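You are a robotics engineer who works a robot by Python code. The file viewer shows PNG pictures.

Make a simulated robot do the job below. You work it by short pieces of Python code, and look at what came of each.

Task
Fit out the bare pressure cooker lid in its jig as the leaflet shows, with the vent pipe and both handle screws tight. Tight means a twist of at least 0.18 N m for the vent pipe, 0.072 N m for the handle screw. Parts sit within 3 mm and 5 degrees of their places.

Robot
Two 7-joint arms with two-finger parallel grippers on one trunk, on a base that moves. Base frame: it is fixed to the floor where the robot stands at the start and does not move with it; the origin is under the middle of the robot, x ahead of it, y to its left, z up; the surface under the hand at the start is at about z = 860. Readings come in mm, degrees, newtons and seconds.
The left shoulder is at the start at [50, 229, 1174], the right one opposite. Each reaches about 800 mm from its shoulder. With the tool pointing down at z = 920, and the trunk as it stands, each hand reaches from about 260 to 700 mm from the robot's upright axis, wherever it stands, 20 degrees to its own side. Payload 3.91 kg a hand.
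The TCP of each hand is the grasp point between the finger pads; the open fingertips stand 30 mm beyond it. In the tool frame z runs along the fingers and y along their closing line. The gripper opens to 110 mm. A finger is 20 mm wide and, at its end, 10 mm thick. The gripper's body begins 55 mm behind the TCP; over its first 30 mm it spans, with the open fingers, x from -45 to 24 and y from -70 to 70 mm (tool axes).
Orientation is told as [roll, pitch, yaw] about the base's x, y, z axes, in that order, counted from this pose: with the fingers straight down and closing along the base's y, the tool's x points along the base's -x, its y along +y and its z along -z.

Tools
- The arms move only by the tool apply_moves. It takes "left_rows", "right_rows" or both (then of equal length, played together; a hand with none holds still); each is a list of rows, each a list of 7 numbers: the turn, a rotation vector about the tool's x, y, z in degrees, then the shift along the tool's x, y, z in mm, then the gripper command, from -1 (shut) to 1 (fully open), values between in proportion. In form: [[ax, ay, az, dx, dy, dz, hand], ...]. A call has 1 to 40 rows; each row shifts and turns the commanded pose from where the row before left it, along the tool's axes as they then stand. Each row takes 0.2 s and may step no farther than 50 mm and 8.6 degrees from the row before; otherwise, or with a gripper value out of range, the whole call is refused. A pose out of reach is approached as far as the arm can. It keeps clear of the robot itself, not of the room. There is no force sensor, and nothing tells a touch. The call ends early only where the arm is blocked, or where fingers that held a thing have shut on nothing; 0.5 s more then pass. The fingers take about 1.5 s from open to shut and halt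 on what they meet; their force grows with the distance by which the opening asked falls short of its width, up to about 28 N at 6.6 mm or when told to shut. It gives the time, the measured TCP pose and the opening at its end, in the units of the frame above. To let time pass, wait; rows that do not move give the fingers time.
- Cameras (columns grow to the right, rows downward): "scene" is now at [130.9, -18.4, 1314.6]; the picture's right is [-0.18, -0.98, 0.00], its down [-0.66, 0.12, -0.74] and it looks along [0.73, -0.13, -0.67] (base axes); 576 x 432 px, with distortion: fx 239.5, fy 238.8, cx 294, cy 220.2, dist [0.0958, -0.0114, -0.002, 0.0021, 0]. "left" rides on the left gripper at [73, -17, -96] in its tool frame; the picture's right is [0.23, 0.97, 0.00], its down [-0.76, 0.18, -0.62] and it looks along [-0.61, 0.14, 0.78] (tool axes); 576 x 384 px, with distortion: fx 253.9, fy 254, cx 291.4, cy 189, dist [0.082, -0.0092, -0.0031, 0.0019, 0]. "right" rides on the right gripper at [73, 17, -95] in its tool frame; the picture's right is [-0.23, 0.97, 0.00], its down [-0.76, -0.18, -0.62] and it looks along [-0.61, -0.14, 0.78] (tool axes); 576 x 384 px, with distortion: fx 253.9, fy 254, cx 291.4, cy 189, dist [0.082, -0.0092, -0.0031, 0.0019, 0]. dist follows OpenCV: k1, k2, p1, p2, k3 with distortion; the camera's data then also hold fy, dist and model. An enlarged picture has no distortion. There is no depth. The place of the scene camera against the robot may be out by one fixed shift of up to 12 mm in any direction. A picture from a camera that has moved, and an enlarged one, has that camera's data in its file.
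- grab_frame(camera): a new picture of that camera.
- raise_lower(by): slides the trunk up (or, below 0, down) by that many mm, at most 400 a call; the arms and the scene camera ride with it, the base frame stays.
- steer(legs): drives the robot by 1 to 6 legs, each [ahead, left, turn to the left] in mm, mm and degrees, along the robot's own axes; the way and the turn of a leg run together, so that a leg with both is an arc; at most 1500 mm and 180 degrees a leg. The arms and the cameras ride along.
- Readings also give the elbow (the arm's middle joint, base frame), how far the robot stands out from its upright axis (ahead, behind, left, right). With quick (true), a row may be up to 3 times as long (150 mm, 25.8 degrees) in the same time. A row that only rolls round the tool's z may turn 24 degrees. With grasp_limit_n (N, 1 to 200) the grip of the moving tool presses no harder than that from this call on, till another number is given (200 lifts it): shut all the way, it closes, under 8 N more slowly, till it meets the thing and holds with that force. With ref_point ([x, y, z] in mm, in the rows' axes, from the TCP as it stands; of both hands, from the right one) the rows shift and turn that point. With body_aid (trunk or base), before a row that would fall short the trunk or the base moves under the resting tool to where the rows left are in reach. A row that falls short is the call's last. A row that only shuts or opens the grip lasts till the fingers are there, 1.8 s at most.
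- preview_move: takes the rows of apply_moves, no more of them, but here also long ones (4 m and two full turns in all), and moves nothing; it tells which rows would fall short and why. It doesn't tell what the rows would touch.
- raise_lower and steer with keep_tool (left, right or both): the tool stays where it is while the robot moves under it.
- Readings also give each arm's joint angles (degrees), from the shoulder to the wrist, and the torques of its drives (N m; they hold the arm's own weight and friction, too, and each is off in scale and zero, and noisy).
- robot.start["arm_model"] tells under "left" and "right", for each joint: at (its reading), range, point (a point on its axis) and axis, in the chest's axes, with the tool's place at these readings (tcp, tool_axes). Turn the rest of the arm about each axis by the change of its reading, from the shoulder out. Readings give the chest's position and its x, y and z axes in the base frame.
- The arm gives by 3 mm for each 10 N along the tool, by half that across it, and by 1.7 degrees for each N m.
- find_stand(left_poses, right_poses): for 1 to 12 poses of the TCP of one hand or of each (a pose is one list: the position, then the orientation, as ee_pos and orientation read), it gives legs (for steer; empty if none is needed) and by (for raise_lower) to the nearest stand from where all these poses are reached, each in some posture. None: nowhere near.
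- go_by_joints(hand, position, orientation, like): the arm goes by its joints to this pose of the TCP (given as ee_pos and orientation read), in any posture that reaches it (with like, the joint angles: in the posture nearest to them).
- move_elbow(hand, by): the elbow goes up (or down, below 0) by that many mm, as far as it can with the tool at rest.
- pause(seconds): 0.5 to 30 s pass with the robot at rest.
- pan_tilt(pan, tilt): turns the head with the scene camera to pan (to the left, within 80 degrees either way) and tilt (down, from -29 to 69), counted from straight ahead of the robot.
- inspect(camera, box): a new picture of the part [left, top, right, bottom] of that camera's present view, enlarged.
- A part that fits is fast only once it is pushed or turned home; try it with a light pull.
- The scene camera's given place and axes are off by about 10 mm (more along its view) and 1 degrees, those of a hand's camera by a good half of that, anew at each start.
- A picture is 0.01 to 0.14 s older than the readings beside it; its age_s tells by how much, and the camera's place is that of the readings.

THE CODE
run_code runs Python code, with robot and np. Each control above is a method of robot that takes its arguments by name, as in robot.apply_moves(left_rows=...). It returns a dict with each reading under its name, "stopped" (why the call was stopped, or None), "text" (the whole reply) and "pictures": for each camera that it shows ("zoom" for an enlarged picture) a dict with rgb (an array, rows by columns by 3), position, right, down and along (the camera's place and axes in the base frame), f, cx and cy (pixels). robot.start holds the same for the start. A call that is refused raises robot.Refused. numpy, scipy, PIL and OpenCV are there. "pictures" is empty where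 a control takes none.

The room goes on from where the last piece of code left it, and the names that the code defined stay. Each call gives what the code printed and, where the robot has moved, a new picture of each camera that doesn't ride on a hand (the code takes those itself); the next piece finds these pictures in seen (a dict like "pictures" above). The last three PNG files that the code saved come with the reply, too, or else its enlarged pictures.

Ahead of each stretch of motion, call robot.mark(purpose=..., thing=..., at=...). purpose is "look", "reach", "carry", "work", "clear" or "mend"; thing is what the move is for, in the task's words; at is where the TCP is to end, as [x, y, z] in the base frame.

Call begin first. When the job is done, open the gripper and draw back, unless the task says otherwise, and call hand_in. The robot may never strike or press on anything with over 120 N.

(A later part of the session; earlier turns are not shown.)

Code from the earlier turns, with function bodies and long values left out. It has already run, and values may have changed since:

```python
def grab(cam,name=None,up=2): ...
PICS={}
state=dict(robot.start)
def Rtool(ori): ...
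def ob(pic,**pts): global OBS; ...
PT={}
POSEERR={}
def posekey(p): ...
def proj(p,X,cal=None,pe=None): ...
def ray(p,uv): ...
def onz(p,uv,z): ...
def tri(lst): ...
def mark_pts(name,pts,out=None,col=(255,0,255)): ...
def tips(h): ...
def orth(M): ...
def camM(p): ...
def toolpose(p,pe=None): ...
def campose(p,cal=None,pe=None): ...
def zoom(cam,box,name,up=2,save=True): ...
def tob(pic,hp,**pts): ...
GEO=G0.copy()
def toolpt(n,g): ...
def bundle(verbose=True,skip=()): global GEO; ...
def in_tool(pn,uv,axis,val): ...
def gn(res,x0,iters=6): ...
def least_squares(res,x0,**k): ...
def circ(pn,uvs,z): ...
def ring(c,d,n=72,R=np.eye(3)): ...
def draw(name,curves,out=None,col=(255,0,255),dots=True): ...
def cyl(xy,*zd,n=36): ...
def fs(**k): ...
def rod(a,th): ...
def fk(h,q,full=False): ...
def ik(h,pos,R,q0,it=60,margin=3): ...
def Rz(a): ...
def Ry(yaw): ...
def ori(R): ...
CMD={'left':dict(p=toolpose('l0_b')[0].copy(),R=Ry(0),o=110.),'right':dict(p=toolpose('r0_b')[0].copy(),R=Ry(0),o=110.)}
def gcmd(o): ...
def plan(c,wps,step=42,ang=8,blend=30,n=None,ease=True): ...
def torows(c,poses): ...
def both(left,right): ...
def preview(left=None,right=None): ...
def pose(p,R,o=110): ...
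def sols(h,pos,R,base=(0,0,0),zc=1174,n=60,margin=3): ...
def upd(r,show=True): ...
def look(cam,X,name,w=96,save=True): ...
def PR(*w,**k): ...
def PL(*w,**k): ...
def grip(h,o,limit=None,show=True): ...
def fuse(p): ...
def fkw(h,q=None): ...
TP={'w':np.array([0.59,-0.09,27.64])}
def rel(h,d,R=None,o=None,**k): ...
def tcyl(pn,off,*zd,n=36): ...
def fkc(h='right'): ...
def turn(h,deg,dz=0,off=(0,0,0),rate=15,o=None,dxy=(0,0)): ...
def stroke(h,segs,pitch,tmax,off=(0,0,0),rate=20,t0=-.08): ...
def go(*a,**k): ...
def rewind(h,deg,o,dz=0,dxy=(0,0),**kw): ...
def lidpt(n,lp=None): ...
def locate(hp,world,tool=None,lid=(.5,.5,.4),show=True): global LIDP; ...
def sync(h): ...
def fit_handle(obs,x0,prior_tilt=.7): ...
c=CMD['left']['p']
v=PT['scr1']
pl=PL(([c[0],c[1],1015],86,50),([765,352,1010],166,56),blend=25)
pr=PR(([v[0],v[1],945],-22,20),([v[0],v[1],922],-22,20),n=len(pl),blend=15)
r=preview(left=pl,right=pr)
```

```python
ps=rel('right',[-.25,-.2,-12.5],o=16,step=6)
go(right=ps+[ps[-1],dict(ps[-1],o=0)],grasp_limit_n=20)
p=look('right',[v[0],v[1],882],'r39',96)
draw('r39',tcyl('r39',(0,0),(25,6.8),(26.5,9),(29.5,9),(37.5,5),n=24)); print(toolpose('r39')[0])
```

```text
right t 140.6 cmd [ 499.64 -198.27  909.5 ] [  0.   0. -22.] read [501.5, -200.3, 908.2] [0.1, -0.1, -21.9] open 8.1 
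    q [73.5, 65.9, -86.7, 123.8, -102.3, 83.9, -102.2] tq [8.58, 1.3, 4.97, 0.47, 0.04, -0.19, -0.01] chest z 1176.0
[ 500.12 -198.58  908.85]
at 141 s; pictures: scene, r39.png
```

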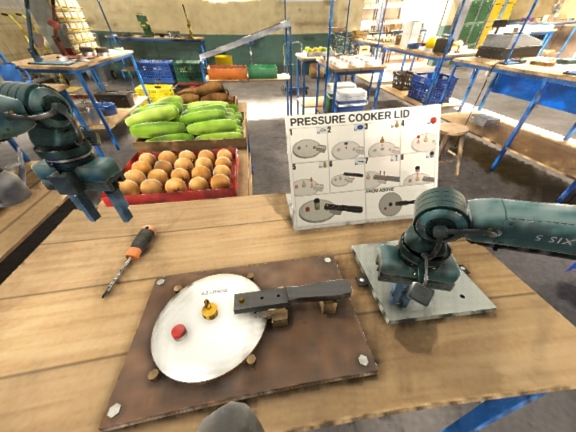

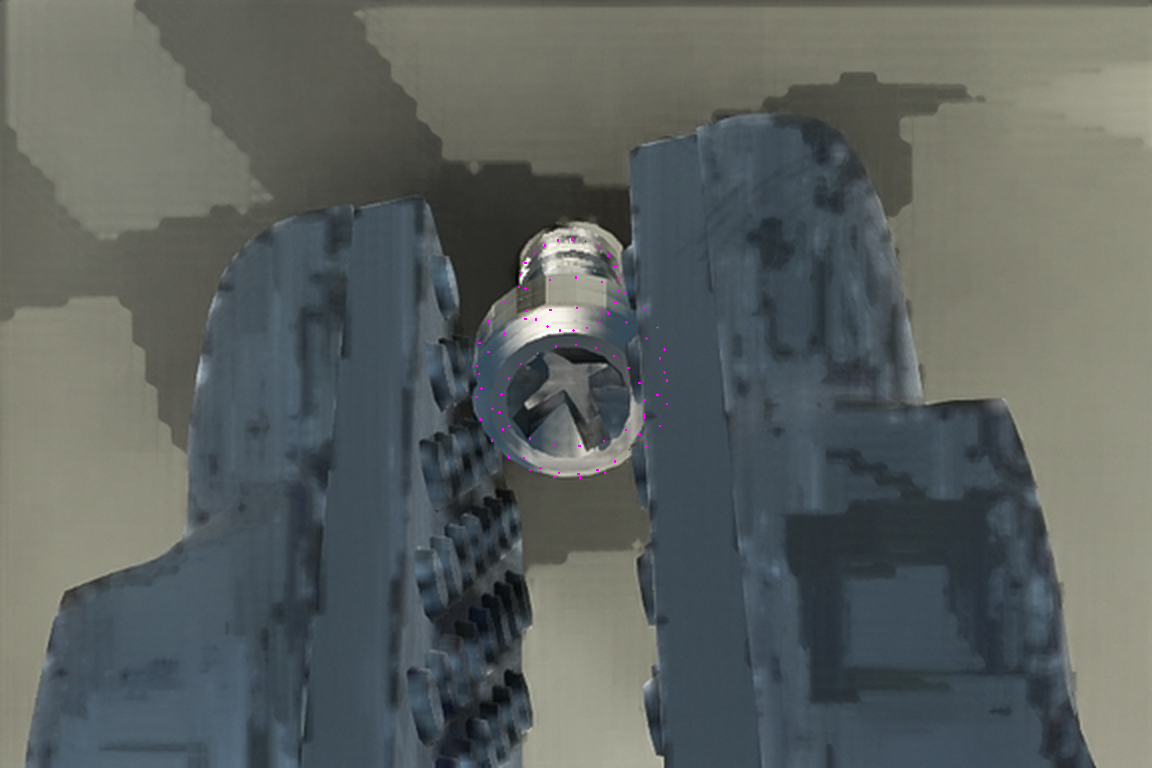

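```python
s=lidpt('h1')+[.3,0,0]; c=CMD['right']['p']
robot.mark(purpose='carry',thing='handle screw',at=[s[0],s[1],962])
ps=PR(([c[0],c[1],927],),step=6,ease=False)
ps+=plan(ps[-1],[([c[0],c[1],1003],-22,0),([s[0],s[1]-6,1000],-22,0)],blend=18,step=36)
ps+=plan(ps[-1],[([s[0],s[1],989],)],step=6)
go(right=ps)
p=look('right',[s[0],s[1],935],'r40',170)
C=tcyl('r40',(0,0),(25,6.8),(29.5,9),(49.5,5),n=24)+cyl(s,(925.3,5.8),n=16)
draw('r40',C); print(toolpose('r40')[0])
p=look('scene',[s[0],s[1],940],'s40',96); draw('s40',C)
```

```text
right t 144.4 cmd [532.58  61.64 989.  ] [  0.   0. -22.] read [532.8, 60.2, 989.5] [0.1, 0.2, -21.9] open 8.1 
    q [85.3, 16.5, -84.2, 104.4, -93.0, 95.3, -73.1] tq [12.73, -0.25, 5.74, -0.06, 0.07, -0.16, -0.05] chest z 1174.6
[532.89  60.85 988.92]
at 144 s; pictures: scene, r40.png, s40.png
```

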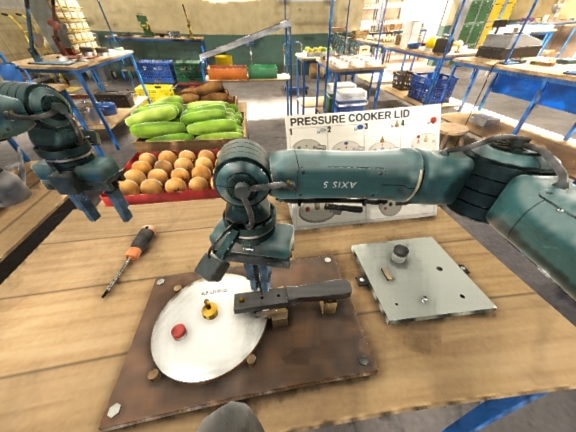

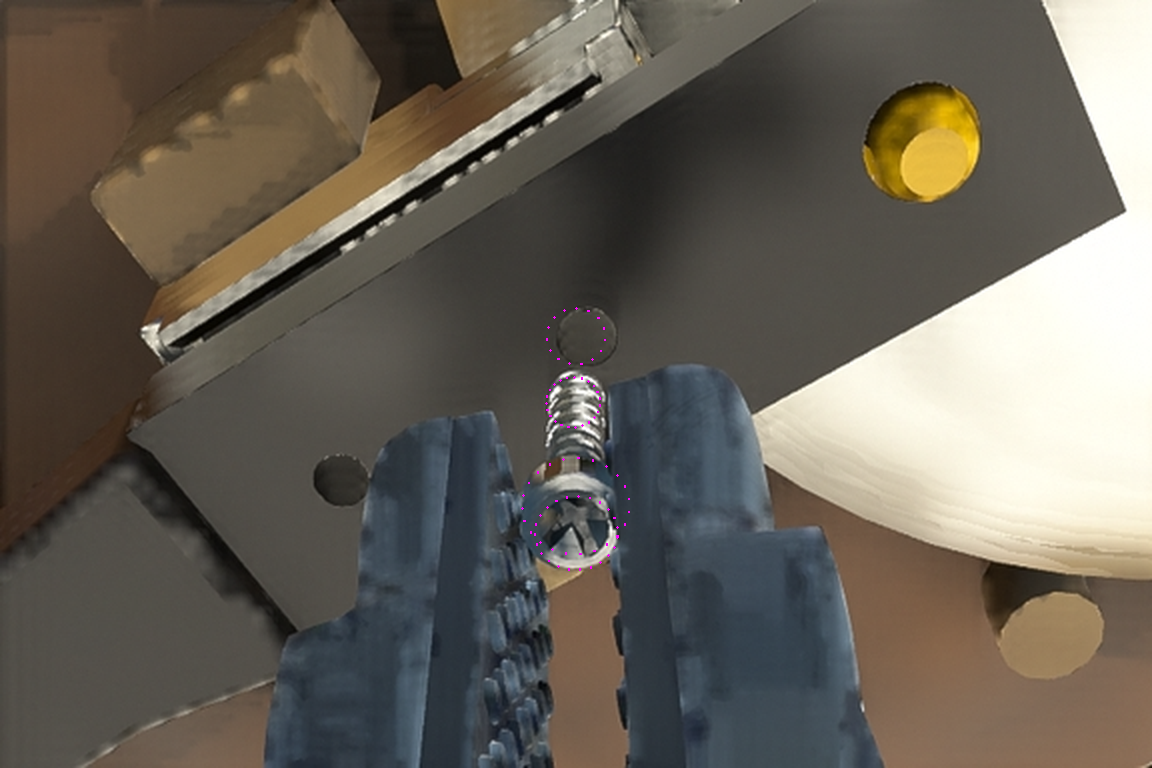

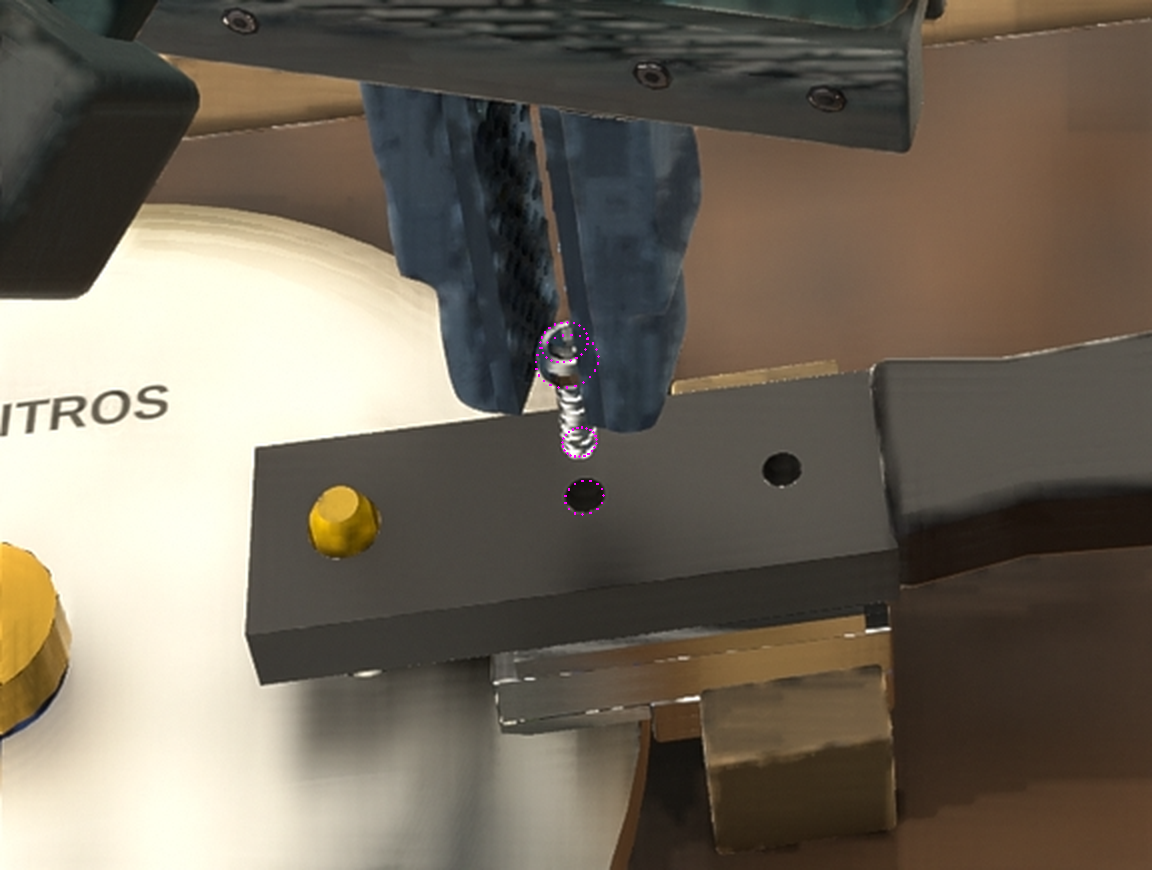

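```python
def joint(hp,world,tool=None,free=(),show=True):
    """like locate, with the named points free"""
    tool=tool or {}; free=list(free)
    keys=sorted({posekey(PICS[n]) for n in list(world)+list(tool)+[hp]}); N=3*len(free)
    X0=[tri([(pn,d[n]) for pn,d in world.items() if n in d]) for n in free]
    def res(x,raw=False):
        PE=dict(zip(keys,x[N:].reshape(-1,6))); F=dict(zip(free,x[:N].reshape(-1,3))); r=[]
        for pn,d in world.items():
            p=PICS[pn]
            for n,uv in d.items():
                X=F[n] if n in F else PT[n]; sig=np.hypot(1,.08*p['f']*p['up']/np.linalg.norm(X-p['position'])); r.append((proj(p,X,None,PE[posekey(p)])-uv)/(1 if raw else sig))
        for pn,d in tool.items():
            T,R=toolpose(PICS[hp],PE[posekey(PICS[hp])]); p=PICS[pn]
            for n,uv in d.items(): r.append((proj(p,T+R@(TP[n] if n in TP else toolpt(n,GEO)),None,PE[posekey(p)])-uv)/(1 if raw else 1.2))
        if not raw: r.append((x[N:].reshape(-1,6)/np.array([.7,.7,.7,.08,.08,.08])).ravel())
        return np.concatenate(r)
    s=gn(res,np.r_[np.ravel(X0),np.zeros(6*len(keys))])
    for k,v in zip(keys,s.x[N:].reshape(-1,6)): POSEERR[k]=v.copy()
    T,R=toolpose(hp); F=dict(zip(free,s.x[:N].reshape(-1,3)))
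    if show:
        print('T',T,ori(R),'T-cmd',T-PICS[hp]['cmd']['p'],'res',res(s.x,True).round(1))
        for n in F: print(n,F[n],'tool',R.T@(F[n]-T))
    return T,R,F
T,R,F=joint('r40',{'r40':dict(A1=(586,336),A2=(341,480),pt=(934,162),cF=(1126,211),pegFR=(1052,635),tip=(578,395),hd=(574,528)),
 's40':dict(A1=(584.5,496),A2=(781.5,469),pt=(338.5,504),cF=(256,448),tip=(578,444),hd=(563,343)),
 's38':dict(A1=(595,447.5),A2=(767,425.5),pt=(379,454.5),cF=(308,406),pegFR=(473,211))},{'s40':dict(b2=(239,21),b3=(652,74),b4=(826,99))},free=['A1','A2','pt','cF','tip','hd'])
print(lidpt('h1'),lidpt('h2'),lidpt('pinTop'))
p=look('right',[s[0],s[1],942],'r40z',64)
draw('r40z',tcyl('r40',(0,0),(25,6.8),(29.5,9),(49.5,5),n=24))
```

```text
T [532.71  60.04 988.98] [  0.04   0.31 -21.98] T-cmd [ 0.13 -1.6  -0.02] res [ 0.  -0.   0.  -0.1 -0.3  0.4 -0.1  0.2 -0.4  0.2  0.1 -0.3  0.1 -0.7  0.1 -0.2  0.1  0.5 -0.8  0.  -0.1  0.2  0.2 -0.3  0.3 -0.7 -0.1  0.2 -0.  -0.6  0.3
  0.3 -0.1 -0.1 -0.1  0.1  0.4 -0.3 -0.3  1.4  0.2 -0.4]
A1 [533.03  61.52 924.95] tool [-0.08  1.45 64.03]
A2 [531.09  31.63 925.03] tool [ -9.47 -27.    63.87]
pt [535.65  97.54 930.73] tool [11.   35.83 58.33]
cF [553.15 110.33 923.49] tool [-0.48 54.24 65.53]
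tip [531.8   61.18 940.24] tool [ 1.01  0.68 48.74]
hd [531.01  60.94 966.16] tool [ 1.8   0.18 22.83]
[532.28  61.64 911.13] [530.3   31.78 911.11] [534.67  97.41 930.58]
at 144 s; pictures: r40z.png
```

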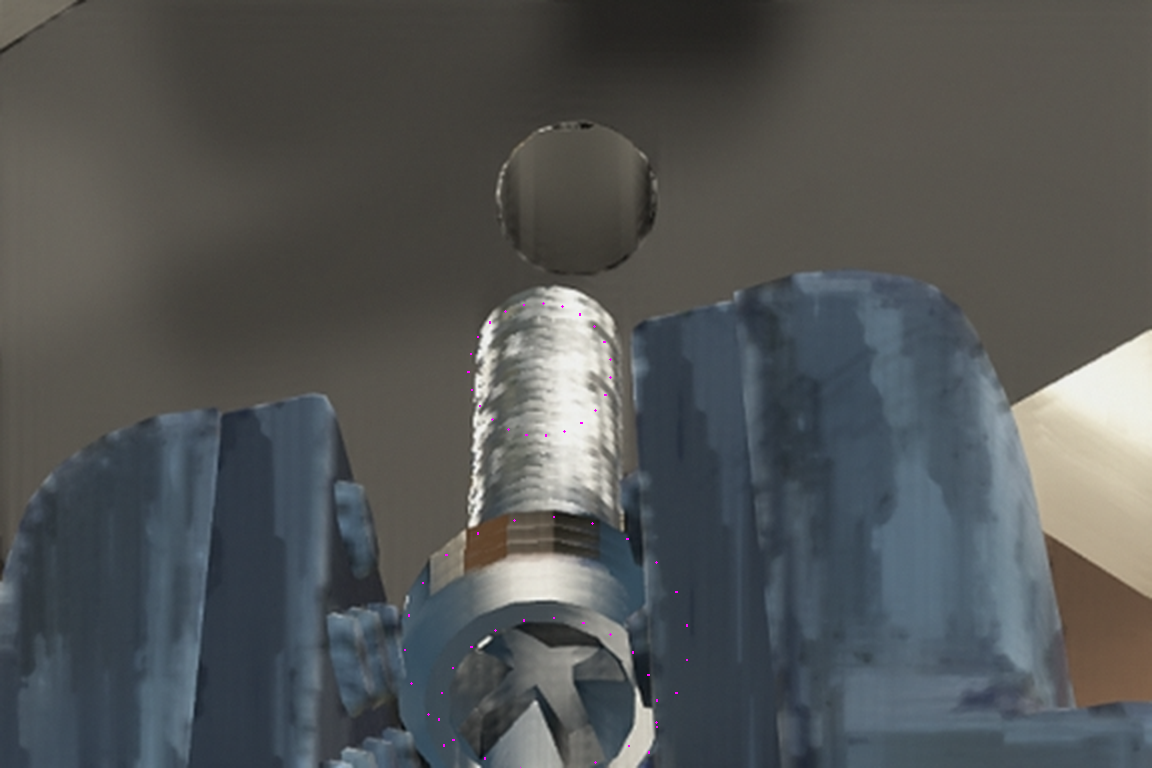

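```python
PT['A1']=F['A1'].copy(); PT['A2']=F['A2'].copy(); PT['pt']=F['pt'].copy()
go(right=rel('right',[.7,.4,-11.5],step=4))
p=look('right',[s[0],s[1]+2,928],'r41',190)
draw('r41',tcyl('r41',(0.45,0.4),(49.7,5),n=16))
p=look('scene',[s[0],s[1],935],'s41',96)
```

```text
right t 145.6 cmd [533.28  62.04 977.5 ] [  0.   0. -22.] read [533.1, 62.3, 979.4] [0.1, 0.2, -21.9] open 8.1 
    q [84.4, 16.3, -85.0, 104.1, -94.2, 94.4, -73.1] tq [13.12, -0.14, 5.85, 0.06, 0.11, -0.14, -0.03] chest z 1174.6
at 146 s; pictures: scene, r41.png, s41.png
```

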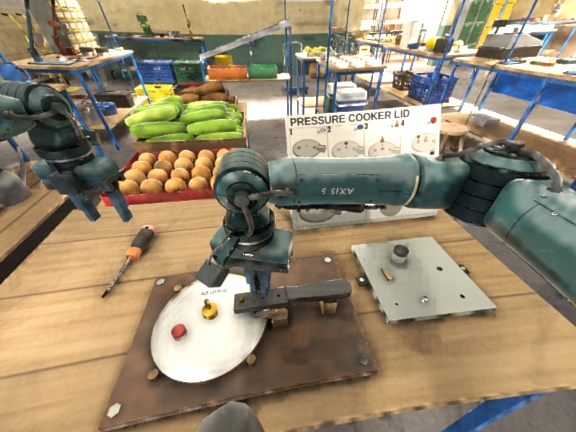

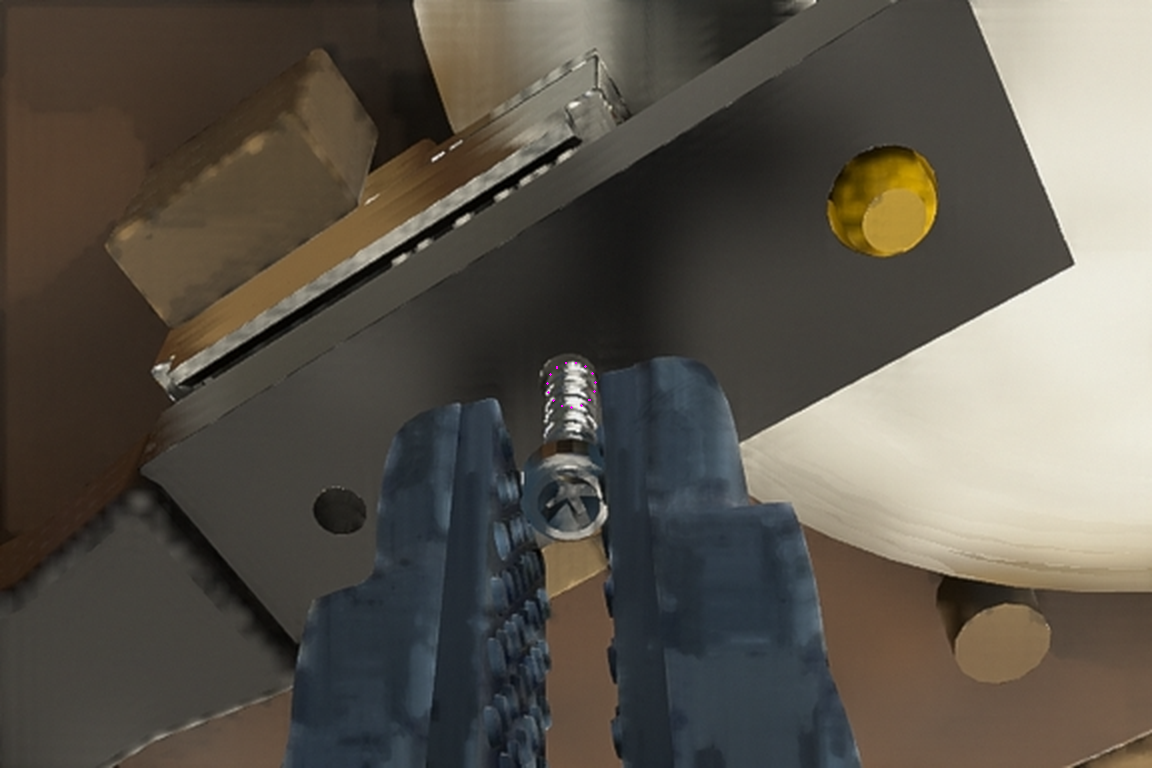

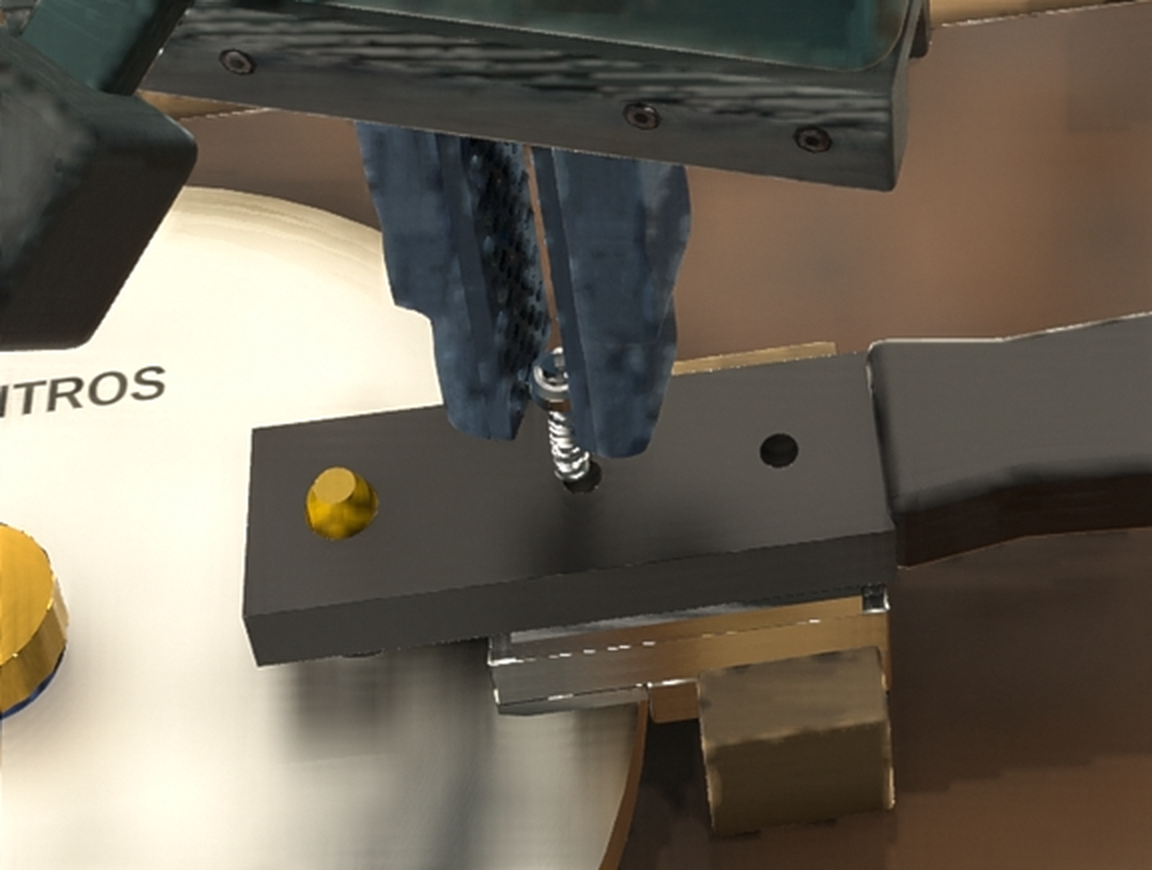

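```python
PT['cF']=F['cF'].copy()
T,R,F2=joint('r41',{'r41':dict(A2=(339,510),pt=(894,220),cF=(1074,264),pegFR=(1002,643),tip=(572,385)),
 's41':dict(A2=(778.5,450.5),pt=(335.5,485),cF=(252.5,429),tip=(572,469))},{'s41':dict(b2=(237,61),b3=(642,115),b4=(812,139))},free=['tip'])
print('hole in tool',R.T@(PT['A1']-T), 'shift',PT['A1']-(T+R@[.45,.4,49.7]))
```

```text
T [532.94  61.73 978.5 ] [  0.04   0.32 -21.91] T-cmd [-0.34 -0.31  1.  ] res [-0.3  0.3 -0.1  0.5  0.1 -0.2 -0.2  0.   0.2 -1.2 -0.1  0.3 -0.9  0.1  0.3  0.2  0.7 -1.2 -0.   0.  -0.5  0.7  0.6 -0.2]
tip [532.35  62.56 928.75] tool [ 0.58  0.52 49.75]
hole in tool [-0.46 -0.19 53.54] shift [ 0.61 -0.88 -3.85]
at 146 s; pictures: none, as the robot has not moved
```

```python
c=CMD['right']['p']+[.55,-.8,0]
go(right=[pose([c[0],c[1],z],-22,0) for z in (976.5,975.3,974.7)])
p=look('right',[s[0],s[1]+2,928],'r42',190)
p=look('scene',[s[0],s[1],935],'s42',96)
```

```text
right t 146.5 cmd [533.83  61.24 974.7 ] [  0.   0. -22.] read [533.9, 60.4, 975.7] [0.1, 0.2, -21.9] open 8.1 
    q [84.1, 16.5, -85.3, 104.0, -94.5, 94.2, -73.5] tq [12.81, -0.2, 5.77, -0.22, 0.13, -0.19, -0.12] chest z 1174.6
at 147 s; pictures: scene, r42.png, s42.png
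```

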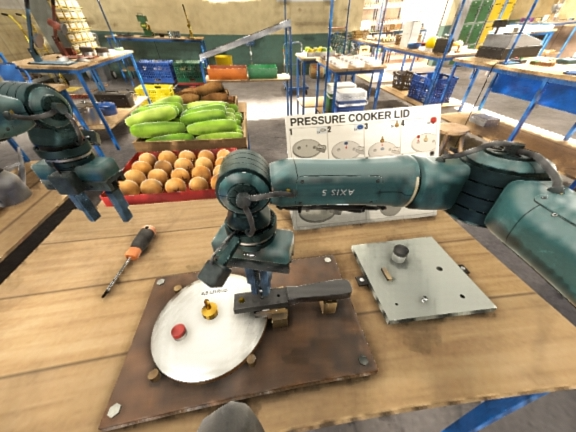

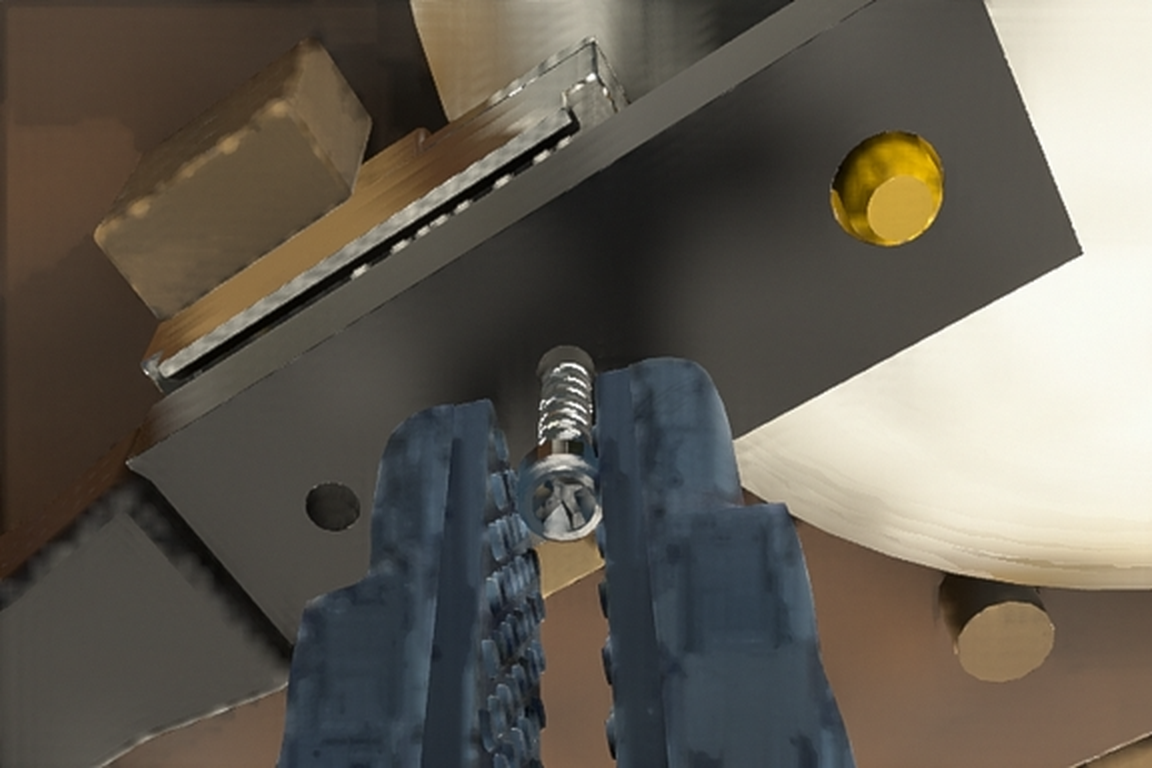

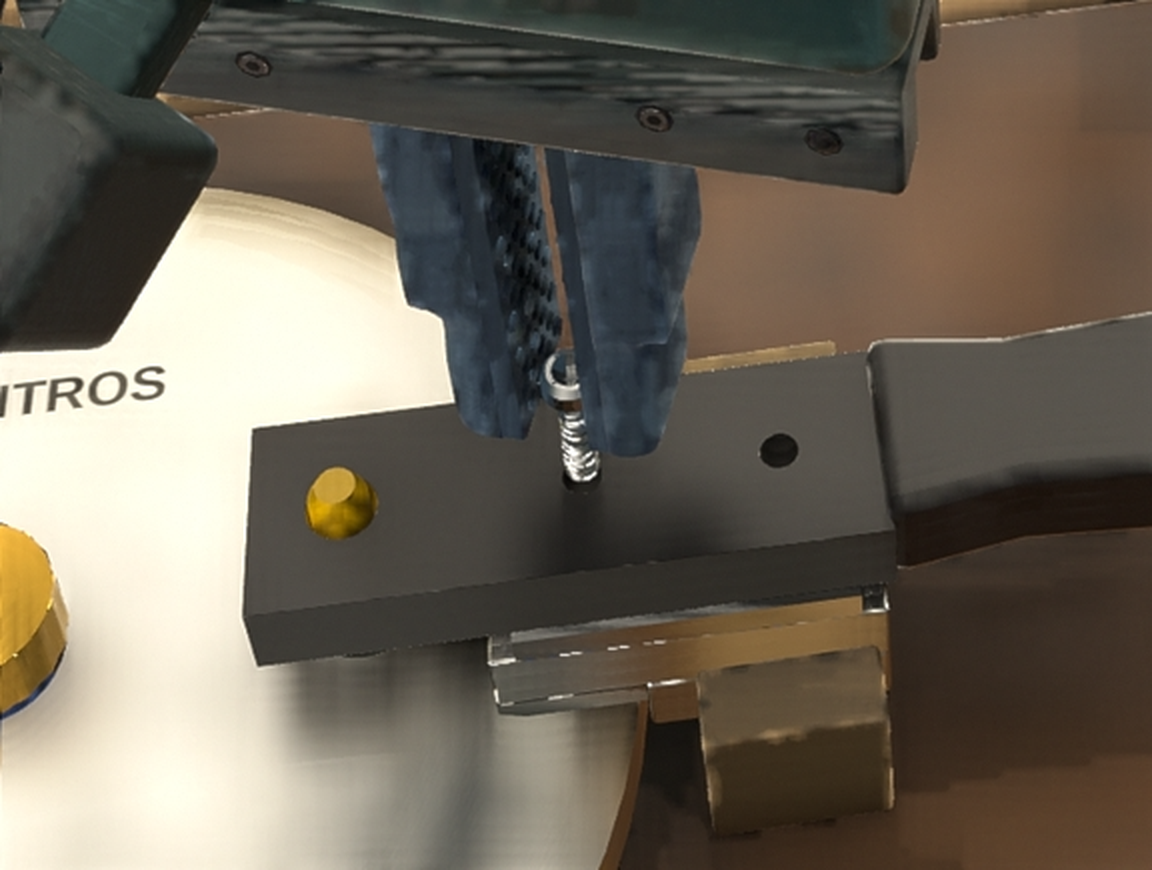

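```python
T,R,F2=joint('r42',{'r42':dict(A2=(332.5,506.5),pt=(899,207),cF=(1082,254),pegFR=(1006,642),A1=(565.5,373)),
 's42':dict(A2=(778.5,450.5),pt=(335.5,485),cF=(252.5,429))},{'s42':dict(b2=(253,64),b3=(653.5,118),b4=(823,141))})
print('hole in tool',R.T@(PT['A1']-T), 'shift',PT['A1']-(T+R@[.55,.5,49.7]))
```

```text
T [534.4   60.3  975.92] [  0.07   0.31 -21.97] T-cmd [ 0.56 -0.94  1.22] res [-0.4  0.2  0.3  1.8  0.7 -0.4 -0.7 -0.3 -0.3 -1.3  0.1 -0.2 -0.7 -0.2  0.5 -0.  -0.5 -0.3  0.2  0.3  0.3  0.4]
hole in tool [ 1.45  0.56 50.98] shift [-0.81  0.39 -1.27]
at 147 s; pictures: none, as the robot has not moved
```

```python
c=CMD['right']['p']+[-.35,.15,0]
go(right=[pose([c[0],c[1],z],-22,0) for z in (974.0,973.2)])
p=look('right',[s[0],s[1]+2,928],'r43',190)
p=look('scene',[s[0],s[1],935],'s43',96)
```

```text
right t 147.2 cmd [533.48  61.39 973.2 ] [  0.   0. -22.] read [534.2, 60.4, 974.1] [0.1, 0.2, -21.9] open 8.1 
    q [83.9, 16.4, -85.5, 104.0, -94.8, 94.0, -73.3] tq [12.71, -0.23, 5.78, -0.09, 0.08, -0.18, -0.07] chest z 1174.6
at 147 s; pictures: scene, r43.png, s43.png
```

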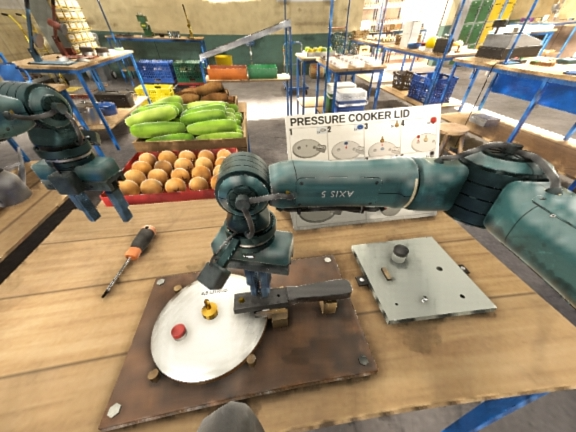

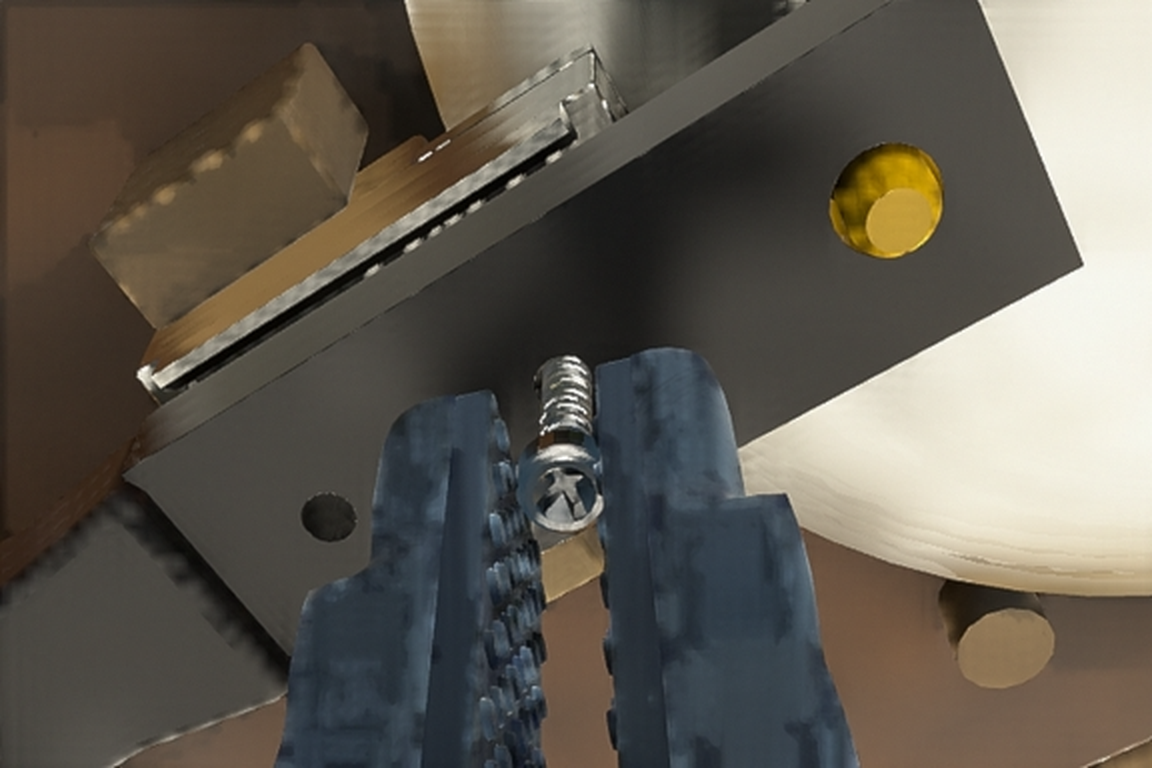

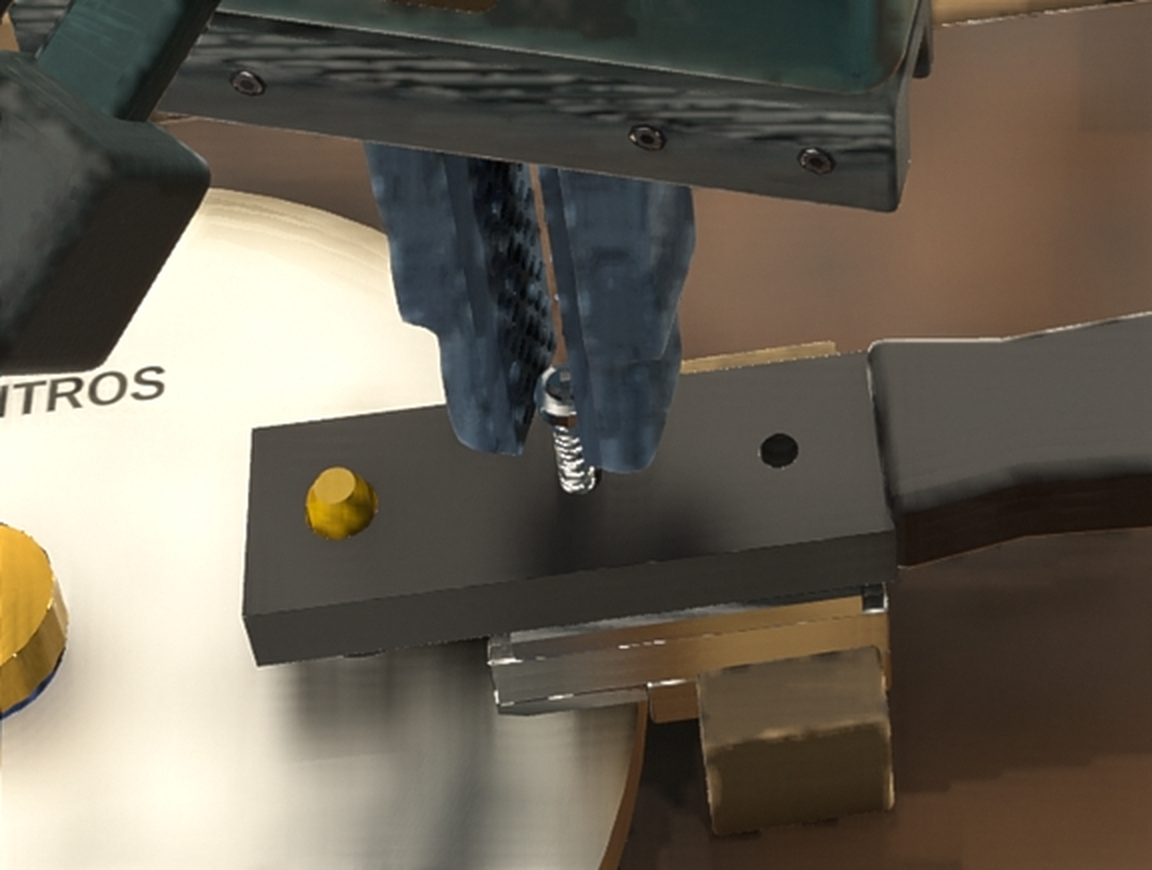

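```python
CHEST=[np.array([149.9,76.8,1174.6]),Rz(-2.47)]
def descend(h,zs,j3,drop=.7):
    c=CMD[h]['p'].copy()
    for z in zs:
        r=go(**{h:plan(CMD[h],[([c[0],c[1],z],)],step=3)},show=False)
        print(z,'read',r[h+'_ee_pos'],'fk',fkc(h),'tq',r[h+'_joint torques'],'open',r[h+'_opening'])
        if r[h+'_joint torques'][2]<j3-drop: return True
    return False
print(fkc())
descend('right',[970,960.5,958.7,957],5.8)
p=look('right',[s[0],s[1]+2,928],'r44',150)
draw('r44',tcyl('r44',(0,0),(25,6.8),(29.5,9),n=24))
```

```text
[534.89  61.29 973.6 ]
970 read [533.7, 61.6, 970.6] fk [534.81  61.73 970.2 ] tq [12.86, -0.06, 5.81, -0.13, 0.08, -0.15, -0.09] open 8.1
960.5 read [533.6, 59.4, 962.1] fk [533.58  60.39 961.71] tq [12.7, -0.31, 5.93, 0.33, 0.11, -0.16, -0.01] open 8.1
958.7 read [534.2, 60.5, 960.1] fk [534.71  60.48 959.87] tq [12.84, -0.38, 5.55, -0.18, 0.08, -0.06, -0.05] open 8.1
957 read [533.3, 59.8, 957.6] fk [534.36  60.24 958.19] tq [12.75, -0.57, 5.76, -0.11, 0.09, -0.21, -0.09] open 8.1
at 150 s; pictures: scene, r44.png
```

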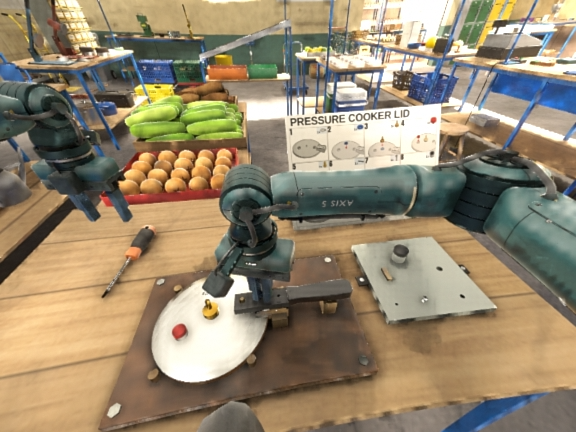

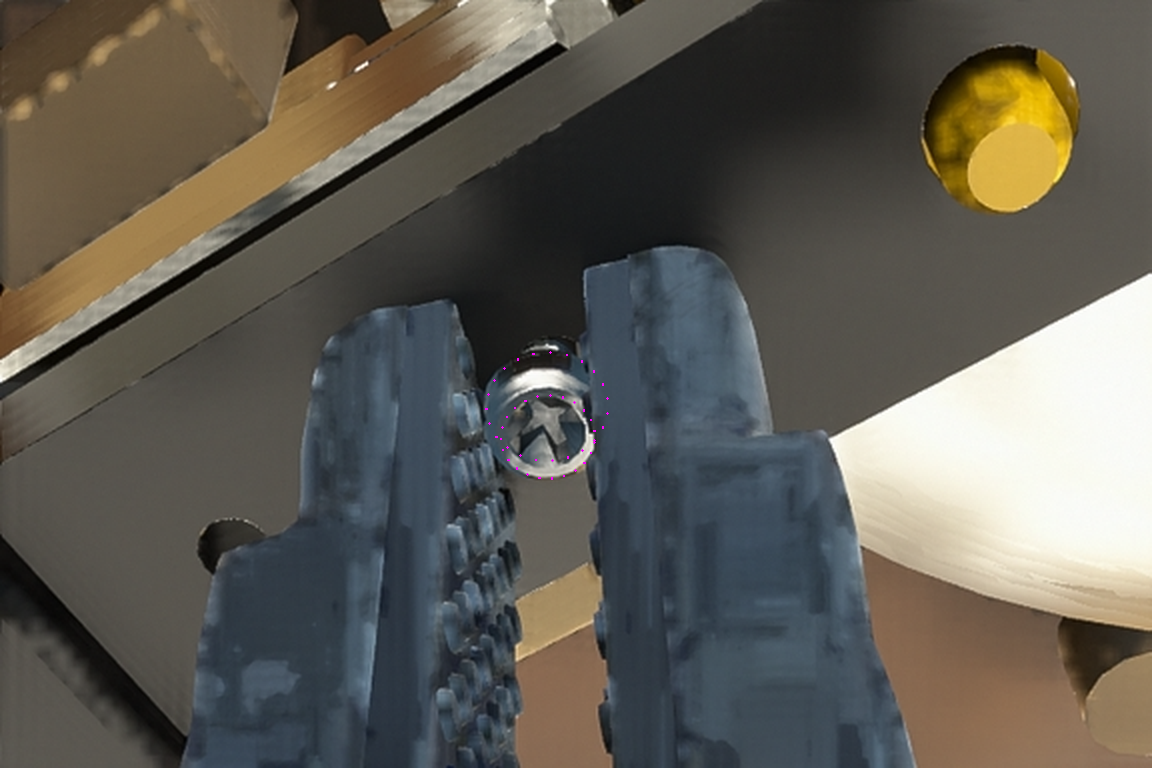

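```python
CMD['right']['p']=CMD['right']['p'].copy()
descend('right',[955.7,954.7],5.8,.5)
p=look('scene',[535,75,925],'s45',125)
draw('s45',[PT['pt'],PT['cF'],PT['A2'],PT['pegFR'],lidpt('ventTop')])
```

```text
955.7 read [534.3, 59.7, 957.1] fk [534.74  60.67 956.39] tq [13.5, -1.08, 6.52, 0.06, 0.03, -0.49, -0.06] open 8.1
954.7 read [534.3, 59.8, 957.1] fk [534.74  60.67 956.39] tq [12.96, -1.57, 6.15, -0.27, -0.07, -0.77, -0.1] open 8.1
at 151 s; pictures: scene, s45.png
```

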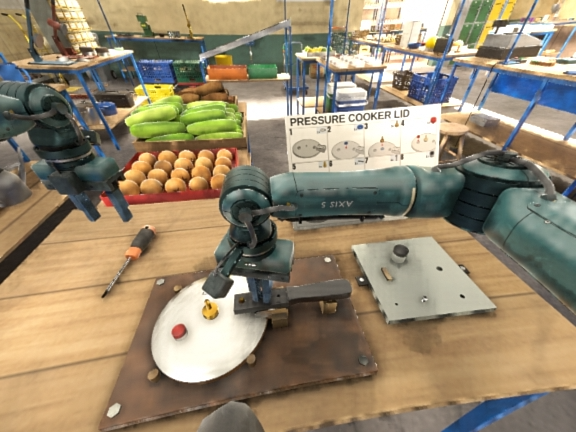

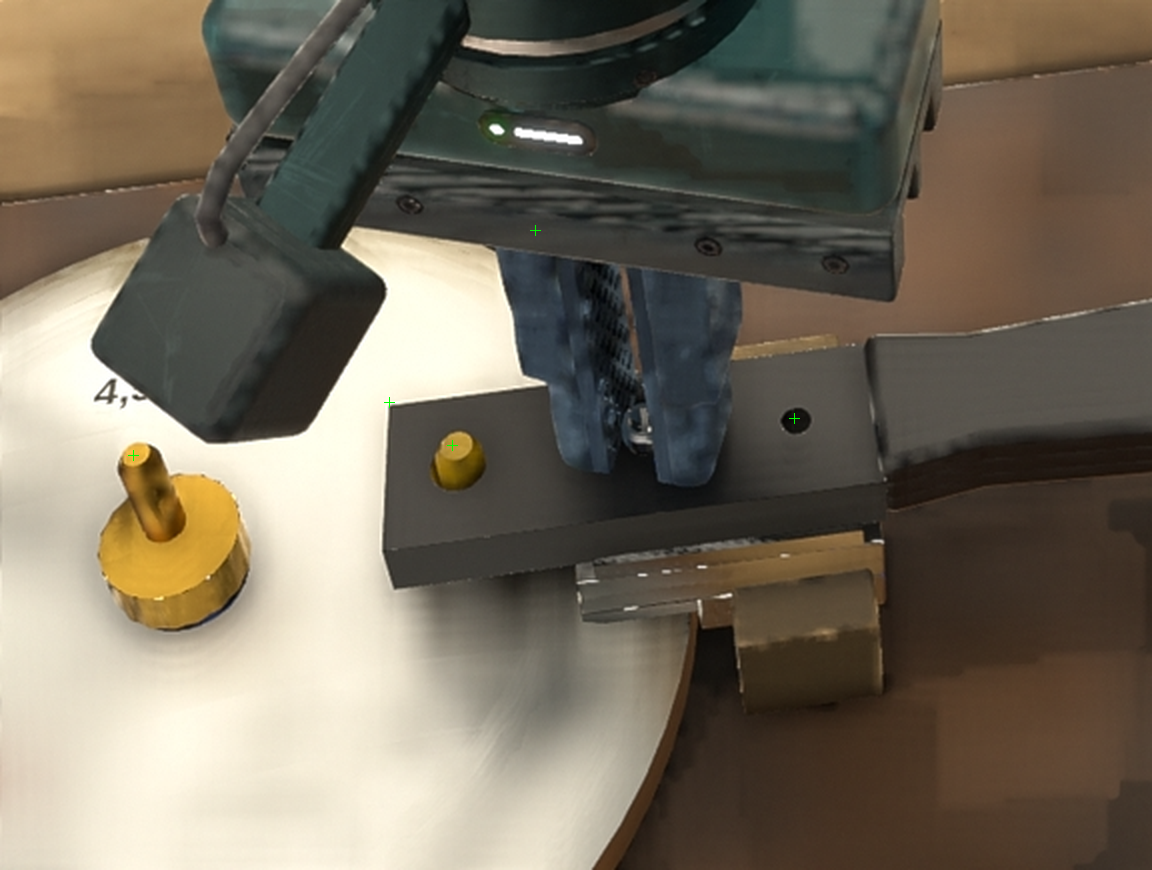

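```python
robot.mark(purpose='work',thing='handle screw',at=[533.5,61.6,955])
go(right=turn('right',115,0,rate=18,dxy=(0,.35)))
print(fkc())
stroke('right',[115],.8,.2,t0=-.05)
p=look('right',[s[0],s[1],928],'r46',150)
draw('r46',tcyl('r46',(0,0),(25,6.8),(29.5,9),n=24))
p=look('scene',[535,75,925],'s46',125)
draw('s46',[PT['pt'],PT['cF'],PT['A2'],PT['pegFR'],lidpt('ventTop')])
```

```text
right t 153.3 cmd [533.48  61.74 954.7 ] [   0.    0. -137.] read [534.1, 62.7, 956.1] [-0.3, 0.0, -137.2] open 8.1 
    q [78.0, 16.1, -82.4, 103.8, -100.1, 96.5, 41.0] tq [13.4, -0.23, 6.21, -0.12, -0.22, -0.08, -0.04] chest z 1174.6
[535.2   61.79 955.9 ]
q7 155.3 yaw 107.7 108.0 z 955.1 954.4 fk [536.    61.35 955.57] tq [12.4, 0.17, 5.46, 0.58, 0.08, 0.79, -0.06] open 8.1
at 155 s; pictures: scene, r46.png, s46.png
```

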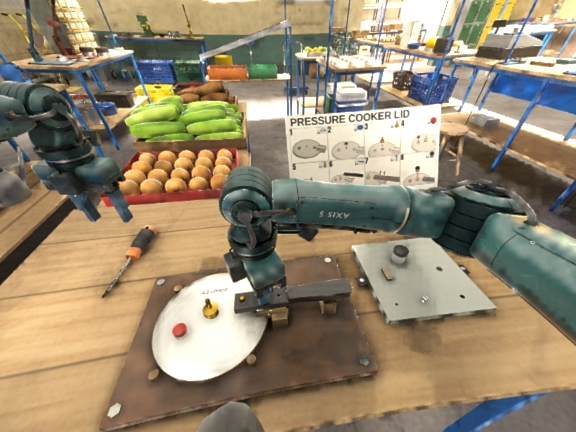

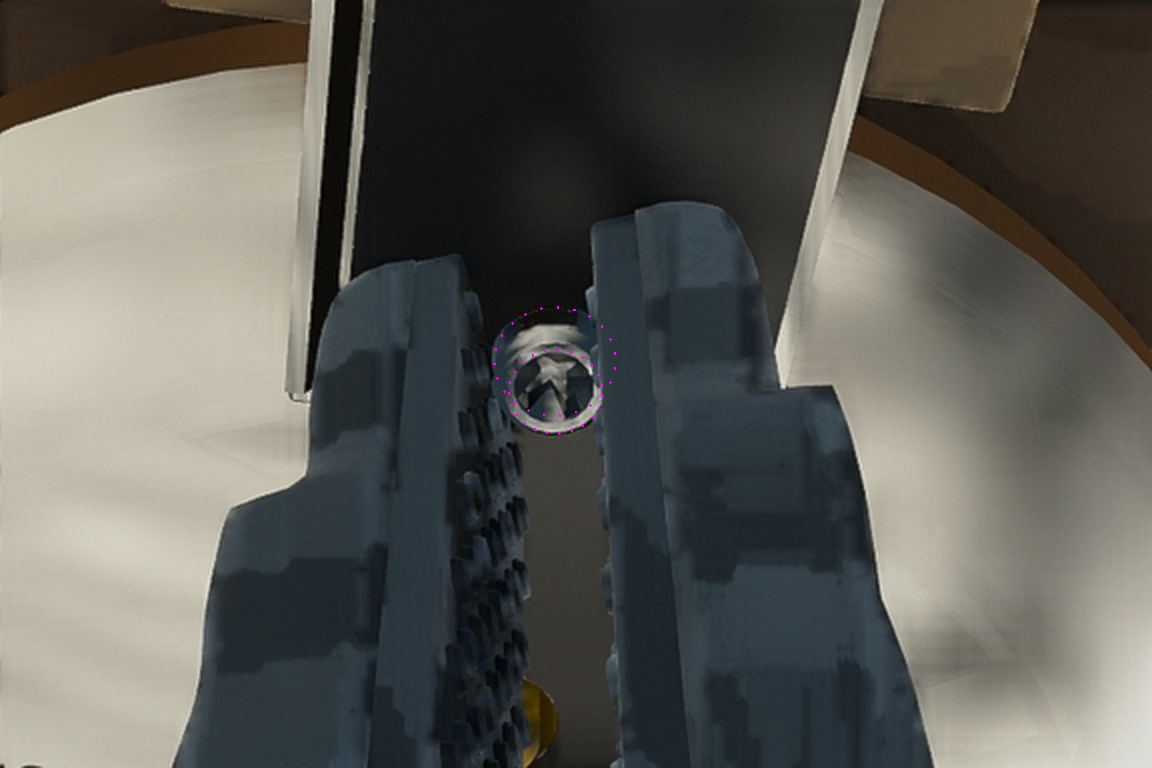

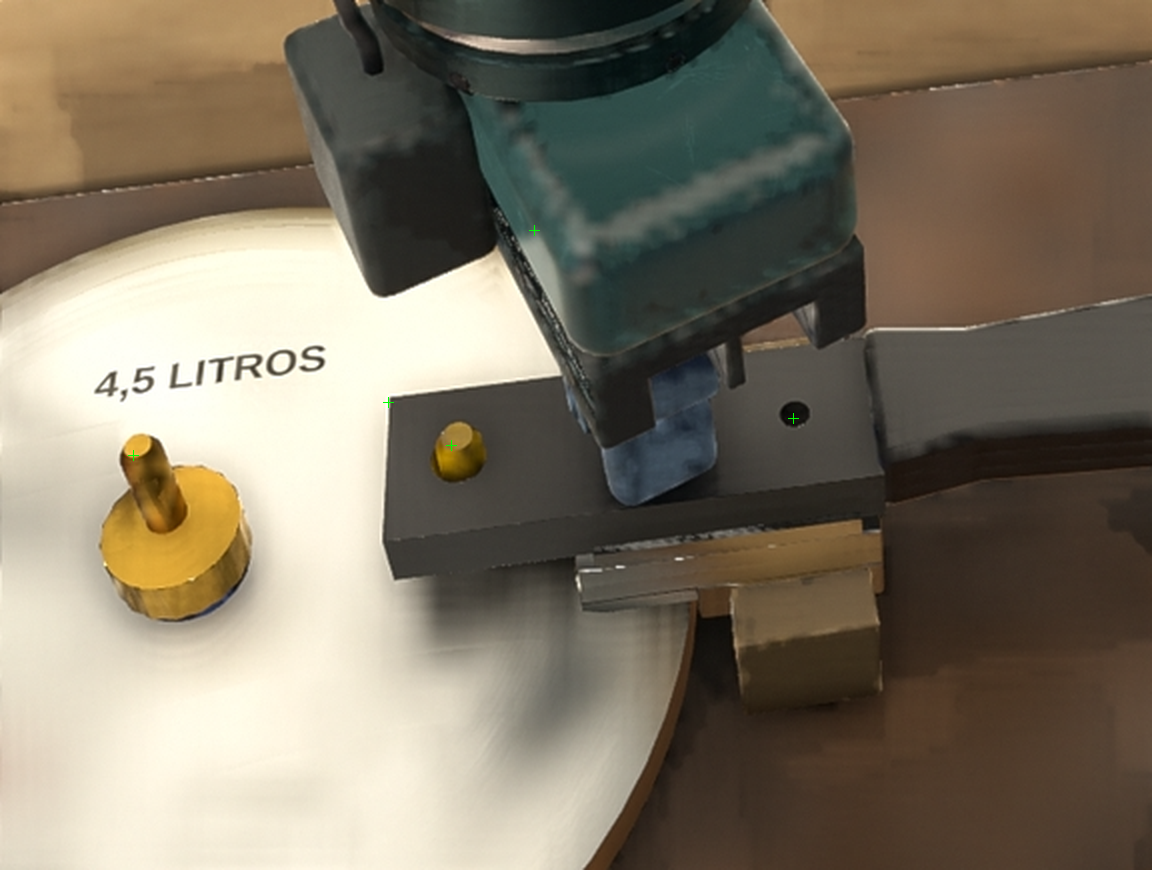

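```python
go(right=rel('right',[-.8,.3,.3]))
print(fkc())
p=look('scene',[535,75,925],'s47',125)
draw('s47',[PT['pt'],PT['cF'],PT['A2'],PT['pegFR'],lidpt('ventTop')])
```

```text
right t 155.3 cmd [532.68  62.04 954.74] [  0.   0. 108.] read [535.4, 60.8, 955.1] [0.1, -0.4, 107.8] open 8.1 
    q [74.7, 15.7, -79.0, 103.8, -102.6, 99.5, 155.3] tq [12.74, -1.27, 5.17, 1.44, 0.48, 0.32, -0.01] chest z 1174.8
[535.17  61.51 955.1 ]
at 155 s; pictures: scene, s47.png
```

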